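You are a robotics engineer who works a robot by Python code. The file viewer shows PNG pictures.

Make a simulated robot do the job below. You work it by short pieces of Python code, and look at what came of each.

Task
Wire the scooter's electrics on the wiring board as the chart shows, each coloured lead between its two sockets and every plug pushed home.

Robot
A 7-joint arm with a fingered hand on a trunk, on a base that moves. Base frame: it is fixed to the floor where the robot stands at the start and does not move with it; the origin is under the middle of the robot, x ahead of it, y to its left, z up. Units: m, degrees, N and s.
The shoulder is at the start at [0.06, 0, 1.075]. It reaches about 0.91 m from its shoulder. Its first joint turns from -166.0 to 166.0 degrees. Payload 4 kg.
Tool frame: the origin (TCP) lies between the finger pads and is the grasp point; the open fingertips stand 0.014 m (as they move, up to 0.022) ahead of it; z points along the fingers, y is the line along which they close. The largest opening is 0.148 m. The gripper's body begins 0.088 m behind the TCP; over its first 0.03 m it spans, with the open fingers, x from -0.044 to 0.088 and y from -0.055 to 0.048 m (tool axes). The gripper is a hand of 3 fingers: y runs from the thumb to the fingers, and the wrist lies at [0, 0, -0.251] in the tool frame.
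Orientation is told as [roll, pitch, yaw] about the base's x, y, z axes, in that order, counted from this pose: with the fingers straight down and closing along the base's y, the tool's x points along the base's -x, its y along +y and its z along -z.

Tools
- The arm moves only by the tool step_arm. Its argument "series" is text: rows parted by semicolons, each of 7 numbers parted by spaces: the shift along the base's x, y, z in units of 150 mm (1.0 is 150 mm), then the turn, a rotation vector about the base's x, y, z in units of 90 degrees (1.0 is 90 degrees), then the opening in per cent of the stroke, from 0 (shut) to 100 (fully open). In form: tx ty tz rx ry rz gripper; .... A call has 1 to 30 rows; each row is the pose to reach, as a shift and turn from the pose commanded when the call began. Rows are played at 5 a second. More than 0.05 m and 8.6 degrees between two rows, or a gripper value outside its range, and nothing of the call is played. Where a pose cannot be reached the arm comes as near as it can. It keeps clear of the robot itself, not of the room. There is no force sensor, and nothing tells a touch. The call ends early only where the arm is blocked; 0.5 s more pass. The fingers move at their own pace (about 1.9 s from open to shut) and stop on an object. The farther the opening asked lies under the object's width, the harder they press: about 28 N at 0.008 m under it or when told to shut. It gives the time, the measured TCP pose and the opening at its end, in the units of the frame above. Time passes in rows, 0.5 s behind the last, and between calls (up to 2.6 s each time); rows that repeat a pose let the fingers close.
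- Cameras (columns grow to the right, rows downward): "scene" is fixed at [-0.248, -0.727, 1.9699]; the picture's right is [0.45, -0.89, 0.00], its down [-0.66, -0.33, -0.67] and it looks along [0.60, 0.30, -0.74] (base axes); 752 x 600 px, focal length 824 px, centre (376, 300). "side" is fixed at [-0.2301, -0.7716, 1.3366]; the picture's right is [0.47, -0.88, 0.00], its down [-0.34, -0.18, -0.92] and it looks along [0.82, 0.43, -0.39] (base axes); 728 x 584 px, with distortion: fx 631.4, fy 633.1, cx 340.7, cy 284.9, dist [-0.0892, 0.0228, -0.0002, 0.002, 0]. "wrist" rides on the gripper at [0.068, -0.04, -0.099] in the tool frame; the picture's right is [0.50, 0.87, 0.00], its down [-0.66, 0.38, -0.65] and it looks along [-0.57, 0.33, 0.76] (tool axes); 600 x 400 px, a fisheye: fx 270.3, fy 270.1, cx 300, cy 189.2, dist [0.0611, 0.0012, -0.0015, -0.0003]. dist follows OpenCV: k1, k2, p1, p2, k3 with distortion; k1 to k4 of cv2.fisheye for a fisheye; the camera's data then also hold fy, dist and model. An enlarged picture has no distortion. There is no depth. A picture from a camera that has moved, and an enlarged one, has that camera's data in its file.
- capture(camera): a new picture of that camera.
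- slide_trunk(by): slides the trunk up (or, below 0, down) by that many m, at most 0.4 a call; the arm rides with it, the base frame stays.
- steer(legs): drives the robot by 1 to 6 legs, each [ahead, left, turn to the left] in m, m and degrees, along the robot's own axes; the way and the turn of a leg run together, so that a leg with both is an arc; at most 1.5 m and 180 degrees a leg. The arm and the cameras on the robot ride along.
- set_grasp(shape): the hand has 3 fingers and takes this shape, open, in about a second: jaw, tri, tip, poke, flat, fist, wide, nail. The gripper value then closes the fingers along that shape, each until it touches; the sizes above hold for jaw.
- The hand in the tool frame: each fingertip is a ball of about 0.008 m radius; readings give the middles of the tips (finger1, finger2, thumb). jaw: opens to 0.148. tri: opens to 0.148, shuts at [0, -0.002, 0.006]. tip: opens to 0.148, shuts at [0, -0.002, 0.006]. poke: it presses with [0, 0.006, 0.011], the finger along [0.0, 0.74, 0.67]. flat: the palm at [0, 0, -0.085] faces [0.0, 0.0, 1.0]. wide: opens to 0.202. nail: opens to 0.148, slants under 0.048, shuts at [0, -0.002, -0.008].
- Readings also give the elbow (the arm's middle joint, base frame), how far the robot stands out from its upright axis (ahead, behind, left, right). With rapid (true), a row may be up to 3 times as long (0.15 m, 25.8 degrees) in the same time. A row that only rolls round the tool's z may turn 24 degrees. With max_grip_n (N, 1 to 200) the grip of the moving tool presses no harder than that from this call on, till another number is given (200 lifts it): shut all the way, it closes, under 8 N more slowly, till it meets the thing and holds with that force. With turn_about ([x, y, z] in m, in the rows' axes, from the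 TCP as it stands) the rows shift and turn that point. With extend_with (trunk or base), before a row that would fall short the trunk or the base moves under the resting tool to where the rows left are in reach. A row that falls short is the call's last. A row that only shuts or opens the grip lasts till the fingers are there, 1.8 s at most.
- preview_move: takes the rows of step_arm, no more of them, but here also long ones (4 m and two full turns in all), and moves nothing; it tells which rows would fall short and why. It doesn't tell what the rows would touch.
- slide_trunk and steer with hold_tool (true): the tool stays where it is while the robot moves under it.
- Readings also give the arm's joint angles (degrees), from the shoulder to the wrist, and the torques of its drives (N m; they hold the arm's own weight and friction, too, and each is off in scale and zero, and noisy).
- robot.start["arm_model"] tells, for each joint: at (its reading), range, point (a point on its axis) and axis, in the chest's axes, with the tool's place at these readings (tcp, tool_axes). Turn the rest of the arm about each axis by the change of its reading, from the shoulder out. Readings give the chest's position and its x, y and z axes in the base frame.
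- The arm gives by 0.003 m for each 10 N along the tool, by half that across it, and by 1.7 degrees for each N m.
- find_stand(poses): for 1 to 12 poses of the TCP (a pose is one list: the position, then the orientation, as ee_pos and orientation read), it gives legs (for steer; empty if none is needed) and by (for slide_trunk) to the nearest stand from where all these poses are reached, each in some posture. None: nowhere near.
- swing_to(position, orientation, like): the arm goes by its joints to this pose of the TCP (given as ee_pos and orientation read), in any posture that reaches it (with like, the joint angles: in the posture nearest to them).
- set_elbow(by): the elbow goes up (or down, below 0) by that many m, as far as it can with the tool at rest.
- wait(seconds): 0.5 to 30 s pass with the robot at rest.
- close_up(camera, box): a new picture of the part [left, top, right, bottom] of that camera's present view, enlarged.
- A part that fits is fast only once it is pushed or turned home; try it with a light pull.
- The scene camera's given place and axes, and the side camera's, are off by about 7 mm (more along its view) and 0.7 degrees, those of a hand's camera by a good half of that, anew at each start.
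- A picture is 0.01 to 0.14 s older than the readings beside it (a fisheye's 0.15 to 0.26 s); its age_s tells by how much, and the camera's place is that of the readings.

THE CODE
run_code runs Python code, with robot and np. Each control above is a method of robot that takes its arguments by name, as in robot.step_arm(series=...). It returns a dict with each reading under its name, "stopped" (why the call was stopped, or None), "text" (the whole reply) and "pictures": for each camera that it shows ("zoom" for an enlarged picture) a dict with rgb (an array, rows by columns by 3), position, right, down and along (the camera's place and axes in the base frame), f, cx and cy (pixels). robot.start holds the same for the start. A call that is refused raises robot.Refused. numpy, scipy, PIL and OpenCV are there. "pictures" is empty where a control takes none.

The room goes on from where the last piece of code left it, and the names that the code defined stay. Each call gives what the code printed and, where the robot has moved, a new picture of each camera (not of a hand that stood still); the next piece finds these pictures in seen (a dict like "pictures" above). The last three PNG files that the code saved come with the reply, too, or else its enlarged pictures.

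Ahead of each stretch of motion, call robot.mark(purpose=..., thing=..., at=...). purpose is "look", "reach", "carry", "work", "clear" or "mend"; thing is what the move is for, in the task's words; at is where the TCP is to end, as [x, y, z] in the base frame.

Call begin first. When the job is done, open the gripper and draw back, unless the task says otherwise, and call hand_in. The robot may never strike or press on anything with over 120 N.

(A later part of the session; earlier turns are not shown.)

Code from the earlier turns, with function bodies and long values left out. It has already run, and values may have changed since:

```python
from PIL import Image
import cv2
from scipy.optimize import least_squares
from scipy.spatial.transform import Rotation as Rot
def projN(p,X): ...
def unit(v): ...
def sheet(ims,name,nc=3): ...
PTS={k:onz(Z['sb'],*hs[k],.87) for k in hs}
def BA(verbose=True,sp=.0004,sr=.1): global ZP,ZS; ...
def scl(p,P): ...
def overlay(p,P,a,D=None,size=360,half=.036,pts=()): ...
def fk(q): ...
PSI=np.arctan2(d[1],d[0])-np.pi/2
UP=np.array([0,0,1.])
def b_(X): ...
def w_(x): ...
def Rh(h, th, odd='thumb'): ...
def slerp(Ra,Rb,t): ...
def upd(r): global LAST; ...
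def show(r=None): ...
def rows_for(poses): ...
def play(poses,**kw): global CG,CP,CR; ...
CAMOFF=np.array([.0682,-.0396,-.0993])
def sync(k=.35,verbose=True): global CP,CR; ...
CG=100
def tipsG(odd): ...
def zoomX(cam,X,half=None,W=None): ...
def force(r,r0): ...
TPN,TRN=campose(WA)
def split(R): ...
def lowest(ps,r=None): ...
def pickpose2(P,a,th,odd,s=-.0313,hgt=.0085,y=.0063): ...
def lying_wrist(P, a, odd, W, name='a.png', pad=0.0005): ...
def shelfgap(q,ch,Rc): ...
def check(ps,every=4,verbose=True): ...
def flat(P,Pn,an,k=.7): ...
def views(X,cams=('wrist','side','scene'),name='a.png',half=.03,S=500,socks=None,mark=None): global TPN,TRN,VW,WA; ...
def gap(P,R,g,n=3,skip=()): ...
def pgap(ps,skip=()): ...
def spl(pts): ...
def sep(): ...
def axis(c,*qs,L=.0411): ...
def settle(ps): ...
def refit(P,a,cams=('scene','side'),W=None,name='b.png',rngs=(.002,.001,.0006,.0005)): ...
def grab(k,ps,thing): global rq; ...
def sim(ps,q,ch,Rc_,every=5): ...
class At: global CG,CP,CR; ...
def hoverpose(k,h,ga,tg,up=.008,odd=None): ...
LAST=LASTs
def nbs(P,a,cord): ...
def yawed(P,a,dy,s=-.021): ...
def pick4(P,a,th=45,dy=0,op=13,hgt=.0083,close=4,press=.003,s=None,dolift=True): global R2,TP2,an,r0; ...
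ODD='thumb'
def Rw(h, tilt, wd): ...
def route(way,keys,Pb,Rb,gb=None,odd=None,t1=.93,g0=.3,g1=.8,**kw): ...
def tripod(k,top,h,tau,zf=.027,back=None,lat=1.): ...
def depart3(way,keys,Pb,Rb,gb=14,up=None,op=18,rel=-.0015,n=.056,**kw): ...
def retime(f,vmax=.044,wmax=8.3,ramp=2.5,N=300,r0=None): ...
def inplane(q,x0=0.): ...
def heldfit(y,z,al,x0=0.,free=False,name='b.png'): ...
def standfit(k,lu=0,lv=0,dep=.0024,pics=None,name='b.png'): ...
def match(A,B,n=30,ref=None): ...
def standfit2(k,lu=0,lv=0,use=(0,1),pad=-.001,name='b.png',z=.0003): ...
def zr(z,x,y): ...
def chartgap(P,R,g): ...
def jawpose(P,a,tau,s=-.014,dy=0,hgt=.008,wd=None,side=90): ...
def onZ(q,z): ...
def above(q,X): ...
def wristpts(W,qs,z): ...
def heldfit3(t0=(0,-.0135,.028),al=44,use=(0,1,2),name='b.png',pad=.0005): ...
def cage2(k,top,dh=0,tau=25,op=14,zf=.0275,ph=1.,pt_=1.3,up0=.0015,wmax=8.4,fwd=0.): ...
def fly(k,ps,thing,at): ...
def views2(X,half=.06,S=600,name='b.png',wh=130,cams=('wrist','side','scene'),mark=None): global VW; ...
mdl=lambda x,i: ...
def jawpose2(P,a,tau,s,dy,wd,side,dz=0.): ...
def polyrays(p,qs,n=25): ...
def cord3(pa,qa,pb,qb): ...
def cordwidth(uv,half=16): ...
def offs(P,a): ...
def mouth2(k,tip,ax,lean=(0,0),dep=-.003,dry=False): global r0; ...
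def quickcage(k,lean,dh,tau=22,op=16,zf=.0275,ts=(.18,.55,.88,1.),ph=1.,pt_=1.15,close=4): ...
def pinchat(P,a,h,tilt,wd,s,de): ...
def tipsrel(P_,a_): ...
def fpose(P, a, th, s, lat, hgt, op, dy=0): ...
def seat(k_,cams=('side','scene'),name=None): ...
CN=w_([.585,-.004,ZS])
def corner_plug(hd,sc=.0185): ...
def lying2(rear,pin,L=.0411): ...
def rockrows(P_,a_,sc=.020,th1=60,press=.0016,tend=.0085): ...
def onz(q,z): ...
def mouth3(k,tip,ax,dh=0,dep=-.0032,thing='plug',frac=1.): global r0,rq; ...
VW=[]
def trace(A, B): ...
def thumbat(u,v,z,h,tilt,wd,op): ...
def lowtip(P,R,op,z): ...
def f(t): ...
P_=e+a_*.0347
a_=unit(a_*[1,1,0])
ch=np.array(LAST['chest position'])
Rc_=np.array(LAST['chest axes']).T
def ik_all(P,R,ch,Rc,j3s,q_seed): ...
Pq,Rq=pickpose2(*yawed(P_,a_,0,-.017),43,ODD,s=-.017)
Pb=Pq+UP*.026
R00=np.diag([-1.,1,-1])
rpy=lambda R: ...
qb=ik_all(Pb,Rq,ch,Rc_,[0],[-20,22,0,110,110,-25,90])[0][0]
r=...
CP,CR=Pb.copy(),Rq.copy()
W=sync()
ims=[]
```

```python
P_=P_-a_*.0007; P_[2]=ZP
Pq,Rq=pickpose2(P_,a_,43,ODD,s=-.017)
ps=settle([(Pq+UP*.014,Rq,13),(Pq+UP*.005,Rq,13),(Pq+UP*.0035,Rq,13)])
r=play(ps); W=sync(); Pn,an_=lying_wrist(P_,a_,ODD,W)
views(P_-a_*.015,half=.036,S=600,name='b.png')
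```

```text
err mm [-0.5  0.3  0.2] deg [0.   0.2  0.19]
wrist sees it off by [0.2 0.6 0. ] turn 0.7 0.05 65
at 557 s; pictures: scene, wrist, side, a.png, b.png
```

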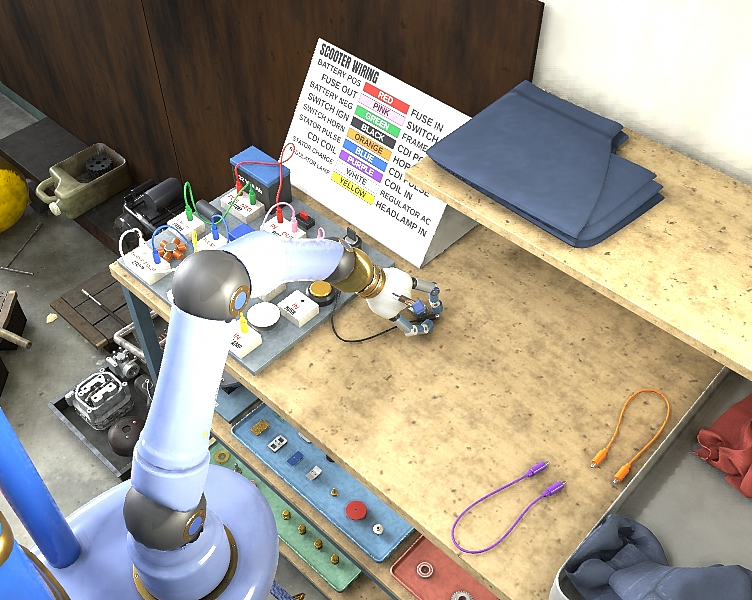

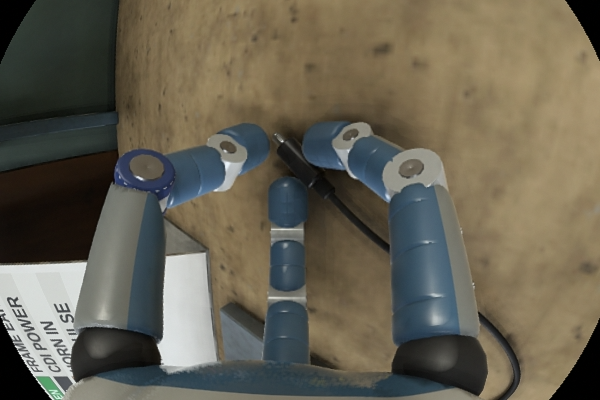

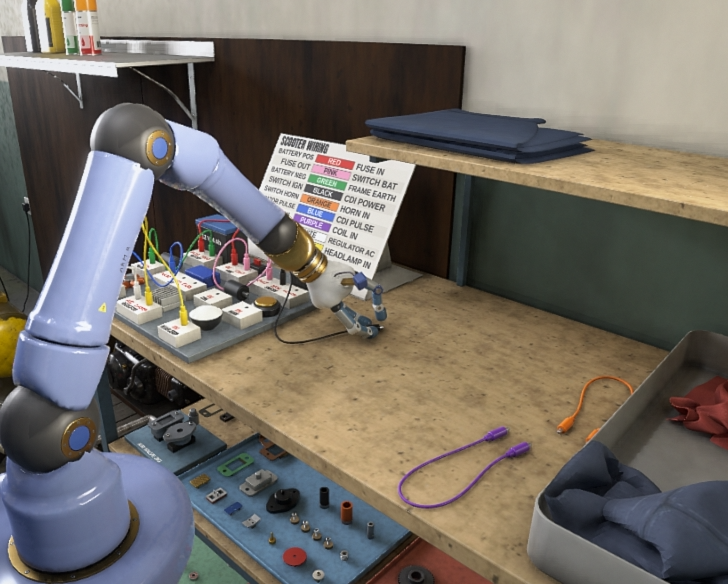

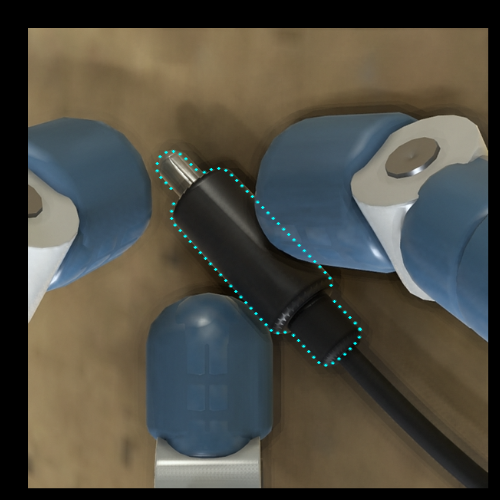

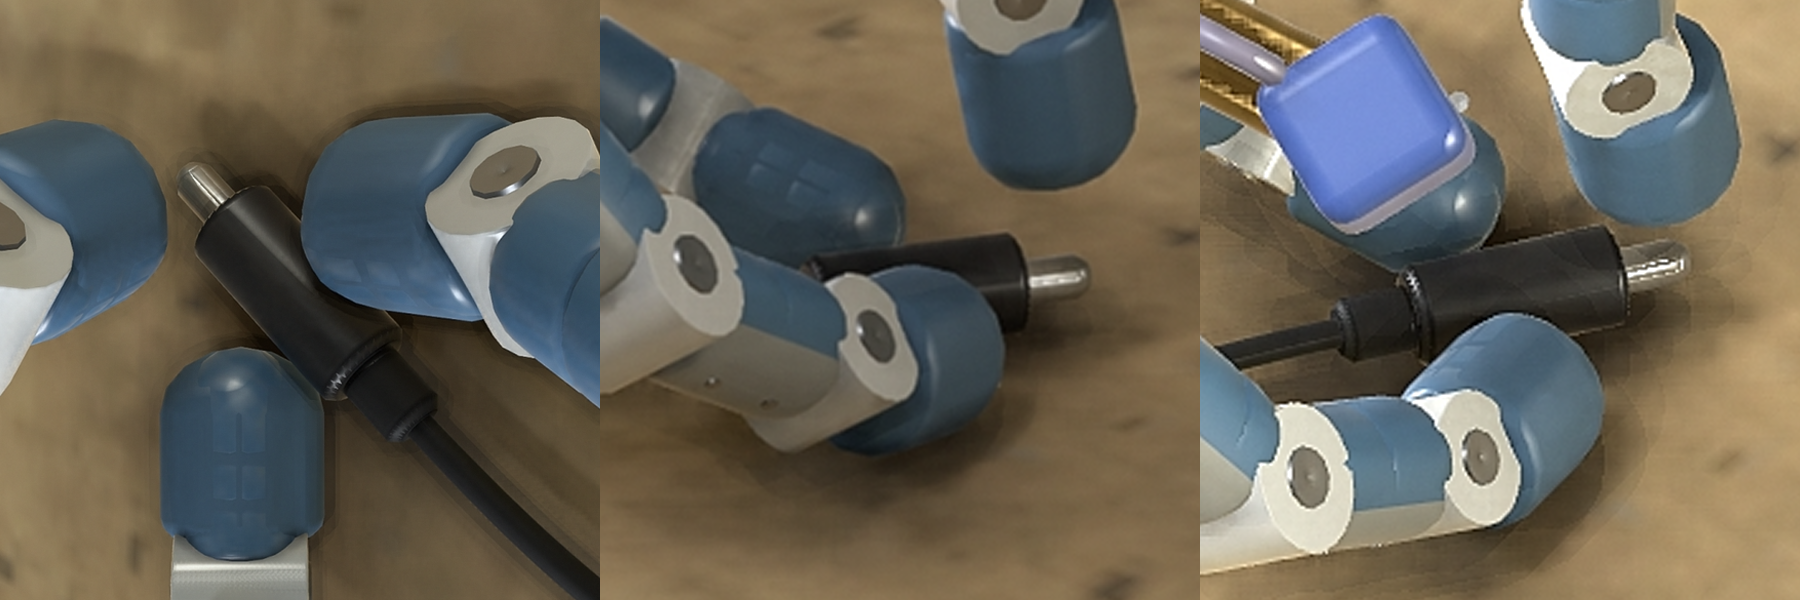

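```python
Pm,am=flat(P_,Pn,an_,.8)
TP2,R2=pickpose2(Pm,am,43,ODD,s=-.017,hgt=.0083); r0=LAST
r=play([(TP2+UP*.0007,R2,13),(TP2,R2,4),(TP2,R2,4),(TP2-UP*.003,R2,4)],max_grip_n=5)
print('tcp-cmd',np.round(b_(np.array(r['ee_pos'])-CP)*1000,1),'F',force(r,r0),'tips',tipsG(ODD),'open',r['opening'],'sep',round(sep(),1))
views(Pm-am*.018,name='b.png')
Pc,ac=corner_plug(62,.020); Pb,Rb=pickpose2(Pc+UP*.020-ac*.004,ac,43,ODD,s=-.0194,hgt=.0083)
ch=np.array(LAST['chest position']); Rc_=np.array(LAST['chest axes']).T
qa=ik_all(TP2+UP*.035,R2,ch,Rc_,[LAST['joint angles'][2]],LAST['joint angles'])[0][0]; qb=ik_all(Pb,Rb,ch,Rc_,[25],[29,2,30,129,59,42,76])[0][0]; print(np.round(qa),np.round(qb))
for t in np.linspace(0,1,11):
    q=qa+(qb-qa)*t; p,r_,pts,ax=fk(q); p=Rc_@p+ch; r_=Rc_@r_; print(round(t,2),np.round(b_(p),3),lowest([(p,r_,7)]),round(split(r_)[1]),round(np.degrees(np.linalg.norm(split(r_)[0]))),gap(p,r_,7,n=1),round(np.linalg.norm(p-PTS['SIGN']-UP*.035),3))
```

```text
tcp-cmd [0.5 0.1 2.1] F [-1.2  0.   5.7] tips [[10.7, 4.3, 4.4], [-12.5, 3.8, 3.4], [-0.2, -9.8, 3.9]] open 0.0128 sep 23.2
[-13.  22.  -1. 104. 123. -33.  87.] [ 25.   1.  25. 128.  58.  44.  78.]
0.0 [ 0.764 -0.15   0.871] [33] -31 43 [('board', 74)] 0.21
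0.1 [ 0.777 -0.142  0.884] [46] -23 46 [('board', 78)] 0.203
0.2 [ 0.784 -0.129  0.897] [59] -14 49 [('bSW', 78)] 0.192
0.3 [ 0.783 -0.112  0.909] [70] -5 51 [('bSW', 76)] 0.176
0.4 [ 0.775 -0.093  0.917] [79] 5 53 [('bSW', 72)] 0.157
0.5 [ 0.76  -0.073  0.923] [85] 15 53 [('bSW', 64)] 0.135
0.6 [ 0.737 -0.053  0.924] [86] 25 53 [('bSW', 56)] 0.115
0.7 [ 0.708 -0.035  0.921] [83] 35 52 [('horn', 49)] 0.101
0.8 [ 0.672 -0.02   0.915] [76] 45 50 [('bHORN', 41)] 0.105
0.9 [ 0.63  -0.011  0.906] [67] 54 47 [('bHORN', 31)] 0.128
1.0 [ 0.584 -0.006  0.894] [56] 62 43 [('bHORN', 21)] 0.167
at 558 s; pictures: scene, wrist, side, b.png
```

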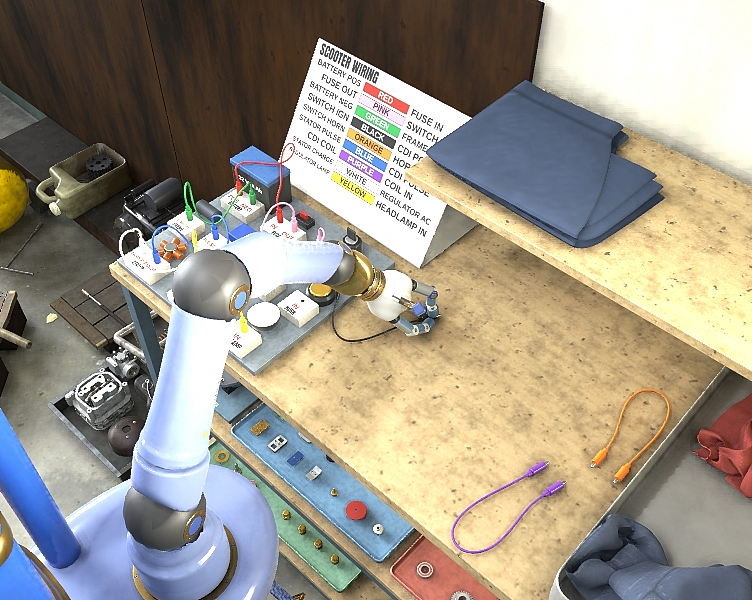

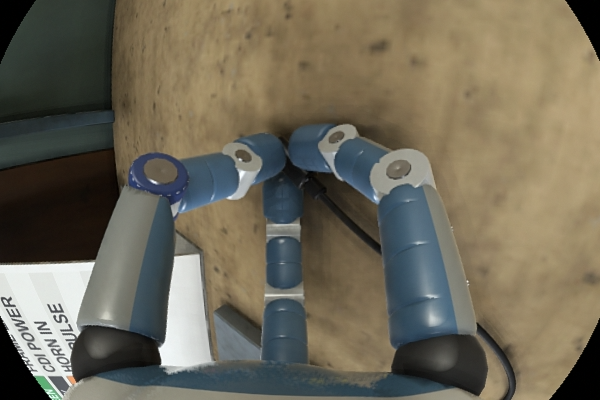

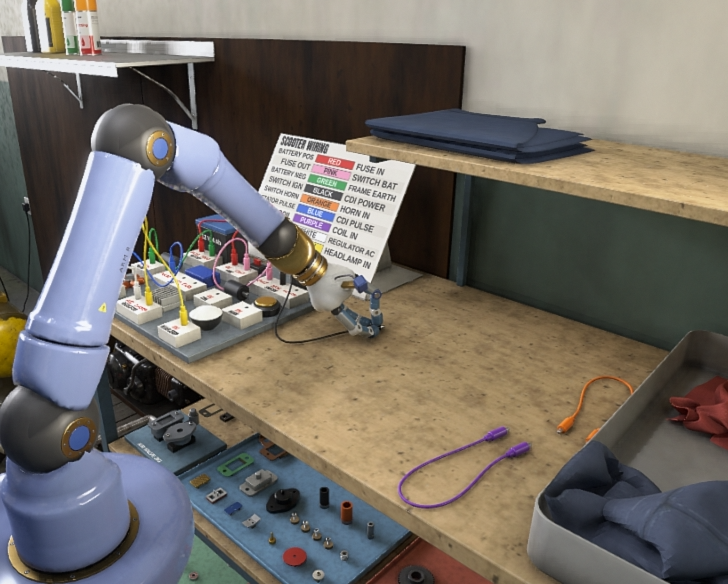

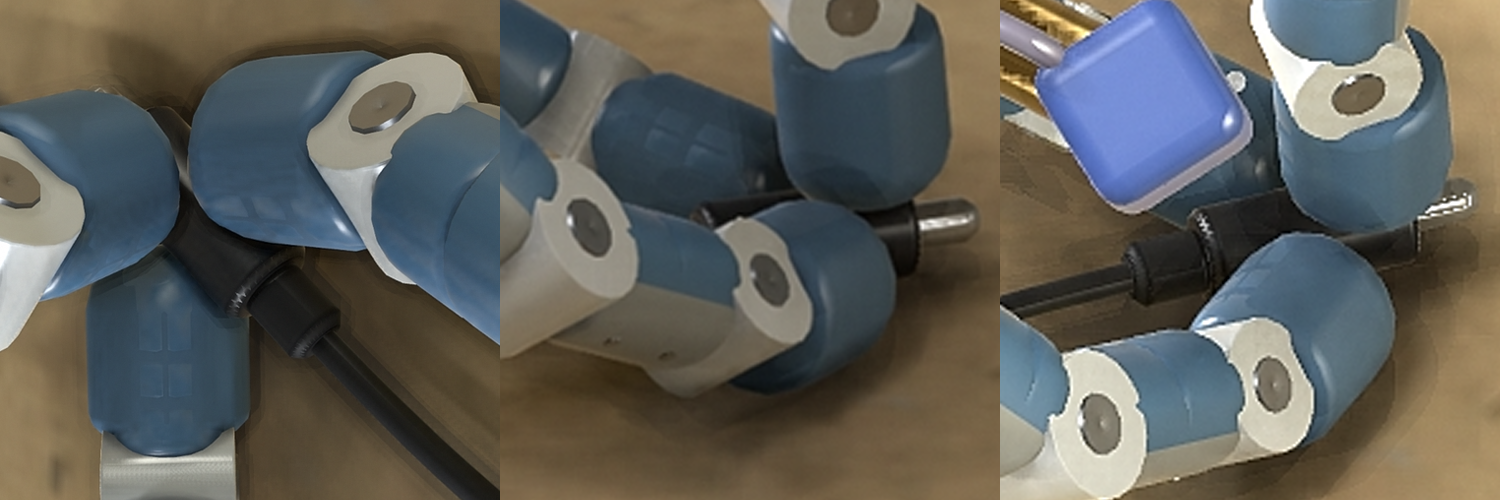

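```python
for tgt,hh,th in (((.555,-.105,.915),55,43),((.56,-.12,.92),50,40),((.545,-.085,.915),60,43)):
    Pw,Rw_=w_(tgt),Rh(hh,th)
    qa=ik_all(TP2+UP*.04,R2,ch,Rc_,[LAST['joint angles'][2]],LAST['joint angles'])[0][0]; qb=ik_all(Pw,Rw_,ch,Rc_,[20],[20,2,20,129,59,42,76])[0][0]; print(np.round(qa),np.round(qb))
    for t in np.linspace(0,1,6):
        q=qa+(qb-qa)*t; p,r_,pts,ax=fk(q); p=Rc_@p+ch; r_=Rc_@r_; print(round(t,2),np.round(b_(p),3),lowest([(p,r_,7)]),round(split(r_)[1]),round(np.degrees(np.linalg.norm(split(r_)[0]))),gap(p,r_,7,n=1),round(np.linalg.norm(p+r_@np.array([0,.02,0])-PTS['SIGN']-UP*.035),3))
```

```text
[-13.  21.  -1. 104. 124. -34.  85.] [ 39.  -7.  20. 132.  56.  56.  73.]
0.0 [ 0.764 -0.15   0.876] [38] -31 43 [('board', 77)] 0.203
0.2 [ 0.785 -0.161  0.915] [76] -15 51 [('board', 113)] 0.217
0.4 [ 0.773 -0.153  0.944] [106] 3 55 [('bSW', 131)] 0.215
0.6 [ 0.728 -0.135  0.953] [114] 23 56 [('bSW', 131)] 0.203
0.8 [ 0.654 -0.116  0.94 ] [101] 41 51 [('bHORN', 115)] 0.207
1.0 [ 0.555 -0.105  0.915] [77] 55 43 [('board', 97)] 0.259
[-13.  21.  -1. 104. 124. -34.  85.] [ 39.  -8.  20. 130.  52.  54.  81.]
0.0 [ 0.764 -0.15   0.876] [38] -31 43 [('board', 77)] 0.203
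0.2 [ 0.786 -0.163  0.921] [82] -17 51 [('bSW', 118)] 0.22
0.4 [ 0.775 -0.157  0.954] [116] 1 56 [('bSW', 140)] 0.221
0.6 [ 0.731 -0.141  0.964] [126] 20 56 [('bSW', 142)] 0.211
0.8 [ 0.658 -0.126  0.95 ] [111] 37 50 [('bHORN', 127)] 0.215
1.0 [ 0.56 -0.12  0.92] [82] 50 40 [('board', 112)] 0.267
[-13.  21.  -1. 104. 124. -34.  85.] [ 37.  -7.  20. 132.  55.  58.  71.]
0.0 [ 0.764 -0.15   0.876] [38] -31 43 [('board', 77)] 0.203
0.2 [ 0.785 -0.155  0.915] [77] -14 51 [('bSW', 109)] 0.211
0.4 [ 0.772 -0.14   0.944] [106] 5 56 [('bSW', 123)] 0.203
0.6 [ 0.725 -0.117  0.953] [114] 26 56 [('bSW', 118)] 0.186
0.8 [ 0.647 -0.095  0.94 ] [101] 45 51 [('bHORN', 100)] 0.193
1.0 [ 0.545 -0.085  0.915] [77] 60 43 [('board', 84)] 0.253
at 558 s; pictures: none, as the robot has not moved
```

```python
Pw,Rw_=w_((.56,-.09,.915)),Rh(58,43)
robot.mark(purpose='carry',thing='second black plug to the horn block corner for a deeper grip',at=Pb.tolist())
r=play([(TP2+UP*z-am*b,CR,CG) for z,b in ((.001,0),(.005,0),(.014,.001),(.028,.002),(.036,.002))]); print(tipsG(ODD),round(sep(),1))
if sep()>21.8:
    qb=ik_all(Pw,Rw_,ch,Rc_,[20],[20,2,20,129,59,42,76])[0][0]
    r=upd(robot.swing_to(position=[round(float(x),4) for x in Pw],orientation=[round(float(x),2) for x in rpy(Rw_)],like=[round(float(x),1) for x in qb]))
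    CP,CR=Pw.copy(),Rw_.copy(); show(); print(round(sep(),1))
    p1=zoomX('scene',CP,half=110); p2=zoomX('side',CP,half=110); sheet([cv2.resize(p1['rgb'],(900,720)),cv2.resize(p2['rgb'],(900,720))],'a.png',2)
```

```text
[[10.7, 4.3, 4.4], [-11.9, 4.7, 5.2], [0.3, -9.0, 2.7]] 22.6
Traceback (most recent call last):
  File "code453", line 6, in <module>
    r=upd(robot.swing_to(position=[round(float(x),4) for x in Pw],orientation=[round(float(x),2) for x in rpy(Rw_)],like=[round(float(x),1) for x in qb]))
          ~~~~~~~~~~~~~~^^^^^^^^^^^^^^^^^^^^^^^^^^^^^^^^^^^^^^^^^^^^^^^^^^^^^^^^^^^^^^^^^^^^^^^^^^^^^^^^^^^^^^^^^^^^^^^^^^^^^^^^^^^^^^^^^^^^^^^^^^^^^^^^^
Refused: it found no way there; nothing moved
at 560 s; pictures: scene, wrist, side
```

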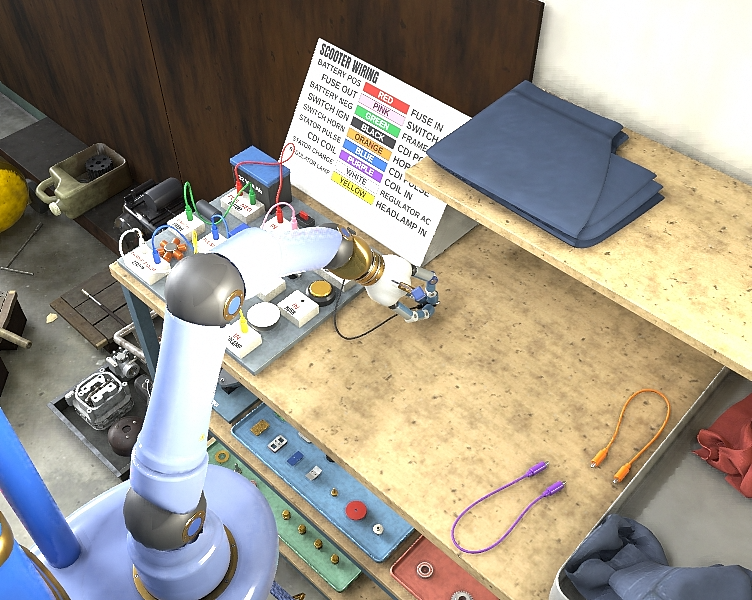

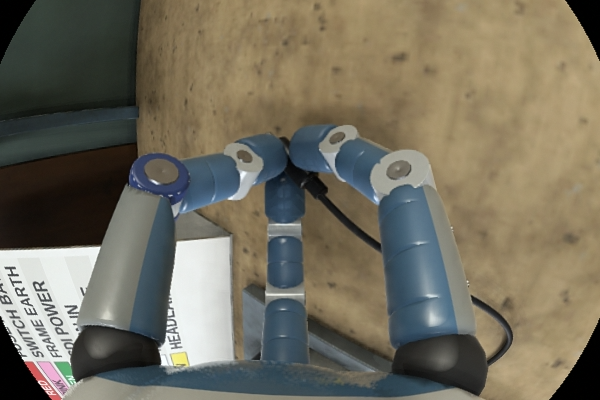

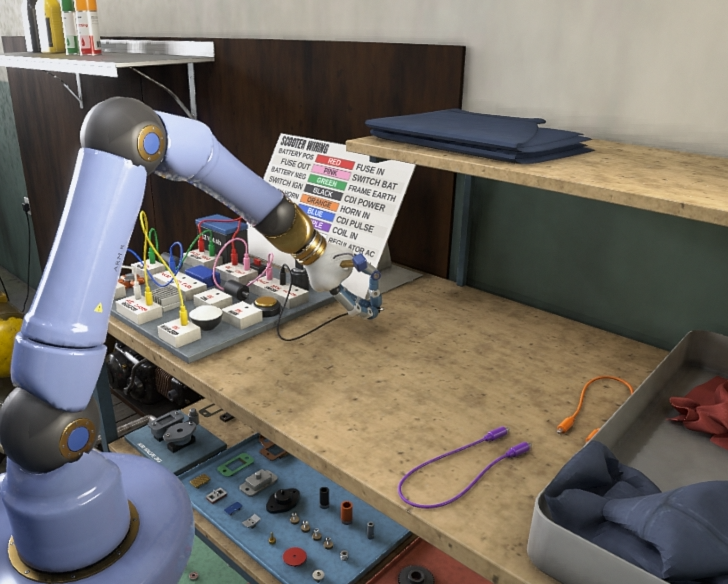

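```python
def viajoints(qa,qb,cpath,ch,Rc):
    cache={'q':np.array(qa,float)}
    def f(t):
        q=qa+(qb-qa)*t; Pl=Rc.T@(cpath(t)-ch)
        def g(x):
            qq=q.copy(); qq[[0,1,3]]=x; return fk(qq)[0]-Pl
        s=least_squares(g,q[[0,1,3]],x_scale=10.); q[[0,1,3]]=s.x; p,r_,_,_=fk(q); return q,Rc@p+ch,Rc@r_
    return f
ch=np.array(LAST['chest position']); Rc_=np.array(LAST['chest axes']).T
Pc,ac=corner_plug(62,.020); Pb,Rb=pickpose2(Pc+UP*.008,ac,43,ODD,s=-.0194,hgt=.0083)
Pw,Rw_=w_((.575,-.095,.912)),Rh(55,43)
qa=ik_all(CP,CR,ch,Rc_,[LAST['joint angles'][2]],LAST['joint angles'])[0][0]; qb=ik_all(Pw,Rw_,ch,Rc_,[15],[20,2,20,129,59,42,76])[0][0]
cp,L=spl([CP,w_((.74,-.155,.90)),w_((.66,-.14,.92)),Pw]); fj=viajoints(qa,qb,cp,ch,Rc_)
ts=np.linspace(0,1,21); S_=[fj(t) for t in ts]
for t,(q,p,r_) in list(zip(ts,S_))[::2]: print(round(t,2),np.round(q),np.round(b_(p),3),round(split(r_)[1]),round(np.degrees(np.linalg.norm(split(r_)[0]))),np.round(np.degrees(np.arcsin((r_@np.array([0,-.73,.68]))[2]))),round(shelfgap(q,ch,Rc_),3),round((p+r_@CAMOFF)[2],3))
```

```text
0.0 [-11.  21.   2. 105. 122. -34.  88.] [ 0.762 -0.149  0.872] -31 43 0.0 0.099 0.971
0.1 [ -7.  15.   3. 112. 115. -26.  86.] [ 0.75  -0.153  0.89 ] -22 46 3.0 0.111 0.987
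0.2 [ -3.   9.   5. 119. 108. -17.  85.] [ 0.734 -0.155  0.904] -14 48 5.0 0.122 0.999
0.3 [  2.   4.   6. 124. 102.  -8.  84.] [ 0.714 -0.153  0.912] -5 50 7.0 0.133 1.007
0.4 [  6.   0.   7. 129.  95.   0.  83.] [ 0.693 -0.15   0.917] 3 51 8.0 0.145 1.012
0.5 [ 12.  -3.   8. 132.  89.   9.  81.] [ 0.672 -0.144  0.919] 12 51 8.0 0.159 1.015
0.6 [ 17.  -5.  10. 134.  82.  18.  80.] [ 0.651 -0.137  0.92 ] 20 51 7.0 0.172 1.018
0.7 [ 21.  -7.  11. 135.  75.  27.  79.] [ 0.631 -0.128  0.919] 28 49 6.0 0.183 1.019
0.8 [ 25.  -7.  12. 134.  69.  35.  78.] [ 0.612 -0.118  0.918] 37 47 4.0 0.193 1.018
0.9 [ 28.  -6.  14. 132.  62.  44.  77.] [ 0.593 -0.106  0.915] 46 45 2.0 0.2 1.016
1.0 [ 30.  -4.  15. 129.  55.  53.  75.] [ 0.575 -0.095  0.912] 55 43 0.0 0.203 1.012
at 560 s; pictures: none, as the robot has not moved
```

```python
from scipy.spatial.transform import Slerp
cp,L=spl([CP,w_((.74,-.155,.90)),w_((.66,-.14,.92)),w_((.578,-.092,.912)),w_((.566,-.042,.900)),Pb+UP*.006-ac*.008,Pb])
qb=ik_all(Pb,Rb,ch,Rc_,[20],[20,2,20,129,59,42,76])[0][0]
ts=np.linspace(0,1,41); tq=lambda t:min(1,t/.74)
qm=ik_all(cp(.74),Rh(57,43),ch,Rc_,[15],[20,2,20,129,59,42,76])[0][0]
fj=viajoints(qa,qm,lambda t:cp(t*.74),ch,Rc_); Rs=[fj(t/.74)[2] if t<=.74 else slerp(Rh(57,43),Rb,min(1,(t-.74)/.18)) for t in ts]; SL=Slerp(ts,Rot.from_matrix(Rs))
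ps=settle(retime(lambda t:(cp(t),SL(t).as_matrix(),4),vmax=.03,wmax=7.5,r0=2.)); check(ps,every=2); pgap(ps)
t=robot.preview_move(series=rows_for(ps))['text']; print(t)
if t.startswith('every row'):
    r=play(ps); show(); print(tipsG(ODD),round(sep(),1))
    W=sync(); views(Pc+UP*.008-ac*.014,half=.034,S=600,socks=['HORNIN'],mark=CN,cams=('wrist','side'))
```

```text
1 [-10  16   1 111 117 -27  86] [ 0.752 -0.153  0.888] 0.108
   3 [ -7   6  -1 122 107 -13  84] [ 0.721 -0.154  0.91 ] 0.129
   5 [ -5  -2  -4 131  95   1  81] [ 0.681 -0.146  0.919] 0.153
   7 [ -2  -7  -7 136  80  15  81] [ 0.64  -0.133  0.92 ] 0.181
   9 [  0 -10  -9 137  67  28  81] [ 0.604 -0.115  0.917] 0.202
   11 [  0  -8 -11 134  58  41  79] [ 0.579 -0.093  0.912] 0.211
   13 [ -1  -4 -10 131  55  49  76] [ 0.565 -0.062  0.905] 0.211
   15 [ -5   0  -6 129  59  46  75] [ 0.578 -0.016  0.892] 0.2
   17 [ -6   2  -5 129  61  43  75] [ 0.586 -0.003  0.882] 0.197
   18 [ -6   2  -5 129  61  43  75] [ 0.586 -0.003  0.882] 0.197
rows 19 ik err 0.0001 shelf gap 0.101 joint margin 10 lowest [38, 50, 64, 73, 78, 81, 82, 82, 81, 79, 77, 74, 72, 68, 61, 54, 48, 45, 45]
least gap ('bHORN', 9) at row 17 of 19 [78, 89, 101, 108, 112, 113, 113, 110, 105, 100, 94, 86, 77, 63, 41, 23, 12, 9, 9]
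every row is in reach
fingertips at the last pose, as now bent (base frame): [[0.571, -0.171, 0.876], [0.554, -0.156, 0.875], [0.569, -0.158, 0.886]]
t 563.8 tcp(b) [ 0.5872 -0.003   0.8825] ori [-43.2, 0.1, 135.9] open 0.0125 q [-5.4, 2.5, -4.7, 128.3, 61.0, 43.4, 74.7] elbow [ 0.2369 -0.1565  1.2502] chest [ 0.1268 -0.1593  0.9149]
tips [ 10.7   4.3   4.4 -11.9   4.7   5.2  -0.2  -8.6   3. ] tau [0.21, -11.09, 0.08, -4.73, 0.55, 0.27, -0.09]
[[10.7, 4.3, 4.4], [-11.9, 4.7, 5.2], [-0.2, -8.6, 3.0]] 22.6
err mm [ 2.1 -0.2  0.5] deg [ 0.17 -0.15 -0.14]
HORNIN 2.8 ok;
at 564 s; pictures: scene, wrist, side, a.png
```

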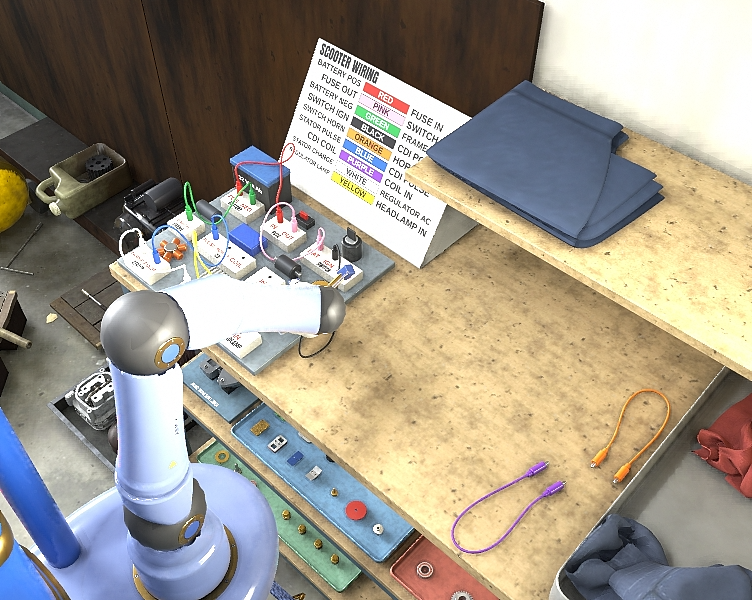

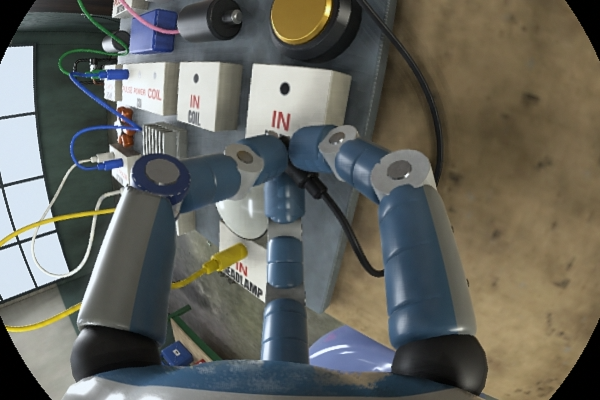

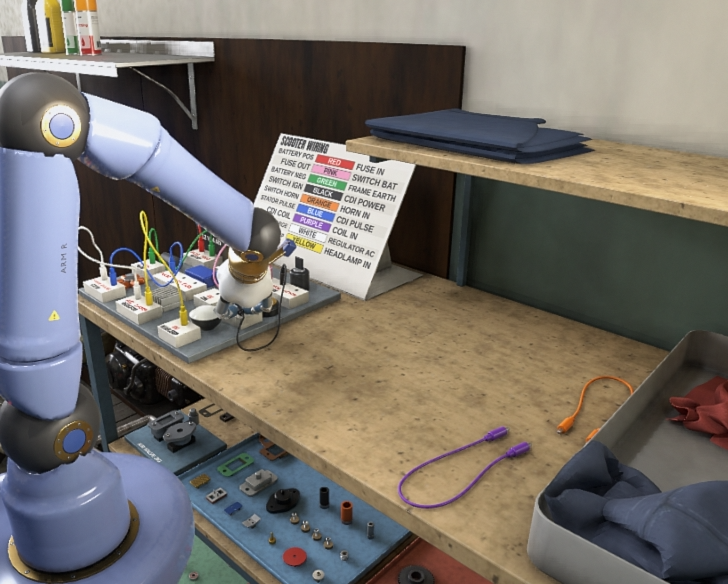

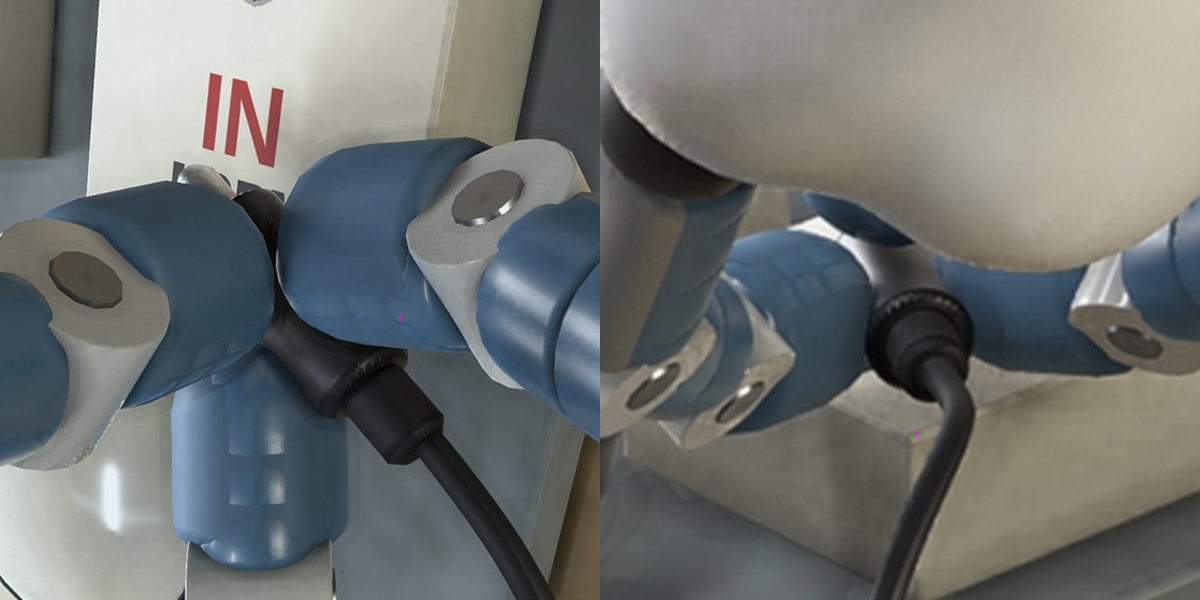

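```python
P_,a_=lying2([(420,443),(934,367)],(194,181))
tipsrel(P_,a_)
sheet([overlay(v[0],P_,a_,size=600,half=.034) for v in VW[:2]],'b.png',2)
print([np.round(b_(TPN+TRN@np.array(t)-CN)*1000,1).tolist() for t in LAST['fingertips']], np.round(b_(TPN-CP)*1000,1))
```

```text
point [ -7.4 -14.   15.5] miss [0. 0.]
front [ 9.6 16.3 15.2] hd 60.7 pitch -0.4 disc 19.6
tips along/off [(18.0, 11.4), (18.2, 12.1), (9.8, 13.5)]
axis at tips [-0.2  8.1  5.7] -20.0
[[10.2, -4.7, 18.9], [-9.6, 6.2, 18.0], [4.6, 7.9, 28.8]] [-0.6 -0.8  0.3]
at 564 s; pictures: b.png
```

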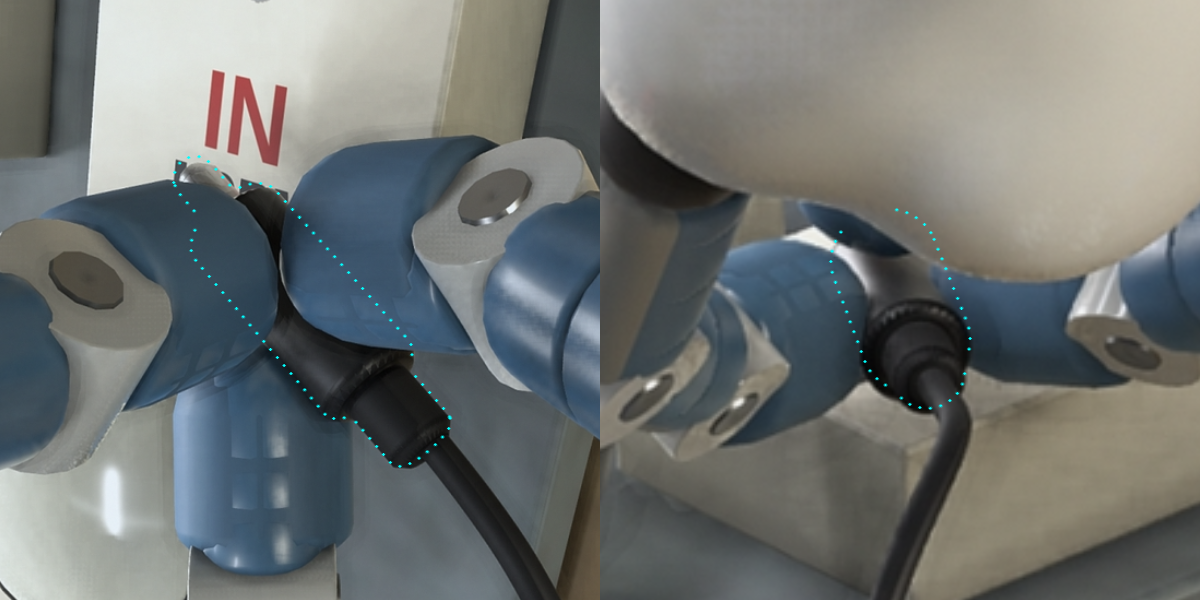

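```python
def rockrows(P_,a_,sc=.0185,th1=64,press=.0018):
    hd=np.degrees(np.arctan2(a_[1],a_[0])-PSI); Pc,ac=corner_plug(hd,sc)
    M=P_-a_*.012; d=(Pc-ac*.012)-M                      # plug's shift onto the corner
    tt=np.array(LAST['fingertips'][2]); T0=CP+CR@tt+d; s0=(TPN+TRN@tt-P_)@a_; to=np.array([0,-.0167,.0057])
    th0=np.degrees(np.linalg.norm(split(CR)[0])); fw=(CR@(to-tt))@ac; roll=np.radians(th1-th0)*.008
    print('shift',np.round(b_(d)*1000,1),'thumb s',round(s0*1000,1),'opens ahead by',round(fw*1000,1),'ends ahead of corner',round((sc+s0-roll)*1000,1))
    ps=[(CP+d*[1,1,.55],CR,4),(CP+d-UP*.0002,CR,4),(CP+d-UP*.0012,CR,4),(T0+ac*fw*.4-UP*press-CR@to,CR,12)]
    for t,e in ((.12,.15),(.4,0),(.72,0),(.97,0),(1,0)):
        R=slerp(CR,Rh(hd,th1),t); T=T0+ac*(fw*e-roll*t)-UP*(press+.0012*t)
        ps.append((T-R@to,R,12))
    return ps,Pc,ac
ps,Pc,ac=rockrows(P_,a_,th1=63); check(ps,verbose=False); pgap(ps); print(gap(*ps[-1],n=4),gap(ps[-1][0],ps[-1][1],6,n=2))
t=robot.preview_move(series=rows_for(ps))['text']; print(t)
if t.startswith('every row'):
    robot.mark(purpose='reach',thing='black plug: deeper grip on the block corner',at=ps[-1][0].tolist())
    r0=LAST; r=play(ps); print(force(r,r0),tipsG(ODD),np.round(b_(np.array(r['ee_pos'])-CP)*1000,1))
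    views(Pc-ac*.014,half=.034,S=600,socks=['HORNIN'],mark=CN,cams=('wrist','scene'))
```

```text
shift [-0.5 -0.1 -9.3] thumb s -9.8 opens ahead by 7.8 ends ahead of corner 5.9
rows 9 ik err 0.0 shelf gap 0.199 joint margin 7 lowest [40, 35, 34, 28, 27, 25, 23, 21, 21]
least gap ('bHORN', -1) at row 2 of 9 [4, 0, -1, 4, 5, 5, 4, 3, 3]
[('bHORN', 3), ('board', 4), ('lamp', 12), ('bHEAD', 30)] [('bHORN', 0), ('board', 6)]
every row is in reach
fingertips at the last pose, as now bent (base frame): [[0.567, -0.175, 0.856], [0.55, -0.159, 0.855], [0.562, -0.164, 0.867]]
[0.8 1.9 8.8] [[13.4, 4.9, 5.0], [-13.4, 6.6, 5.9], [-0.2, -14.5, 4.9]] [ 0.4 -0.6  2.7]
HORNIN 1.8 ok;
at 566 s; pictures: scene, wrist, side, a.png
```

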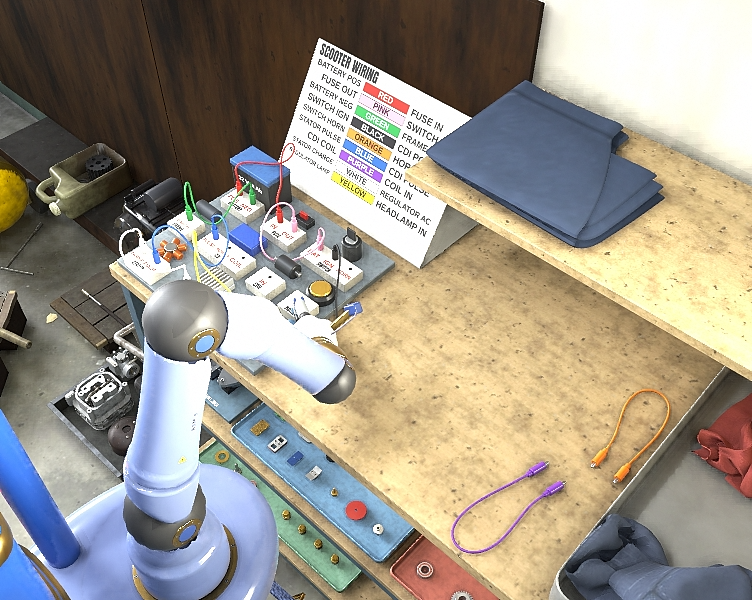

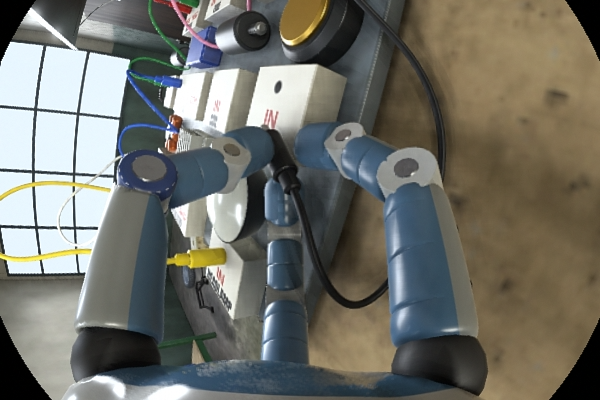

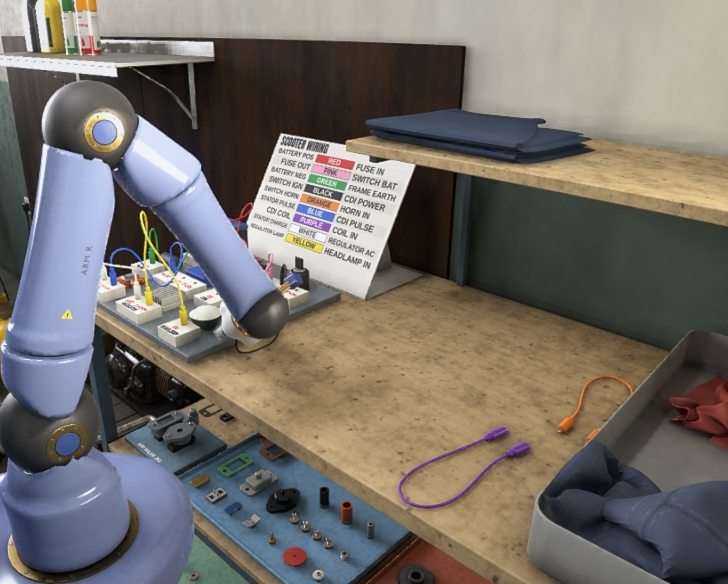

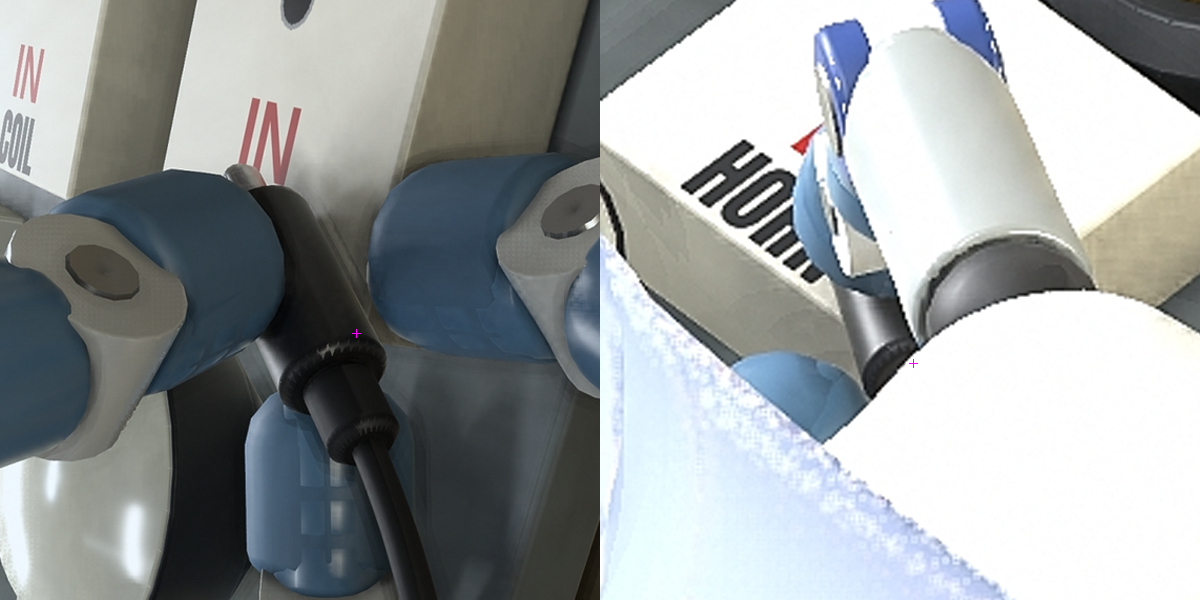

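```python
e=onz((364,438),ZS+.006); c=onz((240,179),ZS+.006); a_=unit(c-e); P_=(e+c)/2+a_*(.0347-.02055)
print(np.round(b_(P_-CN)*1000,1),np.degrees(np.arctan2(a_[1],a_[0])-PSI),np.linalg.norm(c-e)); tipsrel(P_,a_)
print([np.round(b_(TPN+TRN@np.array(t)-CN)*1000,1).tolist() for t in LAST['fingertips']])
Image.fromarray(overlay(VW[0][0],P_,a_,size=600,half=.03)).save('b.png'); show()
```

```text
[ 9.5 16.8  6. ] 59.46976018029929 0.041550733381368166
tips along/off [(23.5, 16.0), (24.0, 14.9), (15.2, 10.8)]
axis at tips [-1.1 -2.8  5.7] -19.7
[[10.1, -10.8, -0.5], [-13.3, 2.3, -2.6], [2.3, 3.4, 16.8]]
t 566.1 tcp(b) [ 0.5824 -0.0095  0.8641] ori [-63.5, 0.2, 134.8] open 0.018 q [2.3, 10.8, -7.2, 139.6, 93.8, 58.4, 33.4] elbow [ 0.2851 -0.1696  1.2399] chest [ 0.1254 -0.1604  0.9156]
tips [ 13.4   4.9   5.  -13.4   6.6   5.9  -0.2 -14.5   4.9] tau [0.82, -5.94, -1.21, -2.09, -0.38, -1.5, -0.08]
at 566 s; pictures: b.png
```

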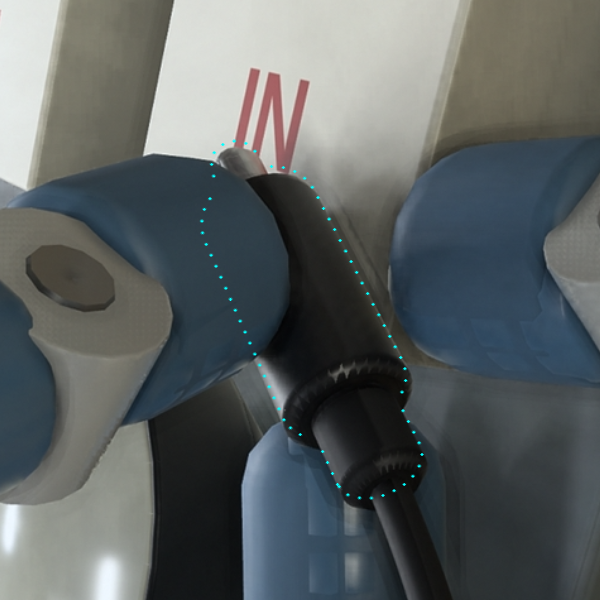

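```python
r=play([(CP+UP*.0012,CR,4),(CP+UP*.002,CR,4)],max_grip_n=4); print(tipsG(ODD),np.round(b_(np.array(r['ee_pos'])-CP)*1000,1))
views(Pc-ac*.016,half=.034,S=500,mark=CN,cams=('wrist',),name='b.png')
k='CPOWER'; H=PTS[k]
def wide(X,half=.11,S=800,name='a.png',marks=()):
    global VW
    VW=[]; ims=[]
    for c_ in ('side','scene'):
        p=zoomX(c_,X,half=85); sc=scl(p,X); q=projN(p,X)[0]; h=half*sc; kk=S/(2*h)
        M=np.array([[kk,0,-(q[0]-h)*kk+.5*kk-.5],[0,kk,-(q[1]-h)*kk+.5*kk-.5]]); im=cv2.warpAffine(p['rgb'],M,(S,S),flags=cv2.INTER_CUBIC)
        for m in marks: cv2.drawMarker(im,tuple(np.round((projN(p,m)[0]-(q-h))*kk-.5).astype(int)),(255,0,255),cv2.MARKER_CROSS,10,1)
        ims.append(im); VW.append((p,q-h,kk,S))
    sheet(ims,name,2)
wide(H+UP*.03,marks=[H])
```

```text
[[8.8, 5.9, 5.5], [-10.9, 5.2, 4.9], [-0.6, -15.5, 5.5]] [ 0.7 -0.9  0.7]
at 567 s; pictures: scene, wrist, side, b.png, a.png
```

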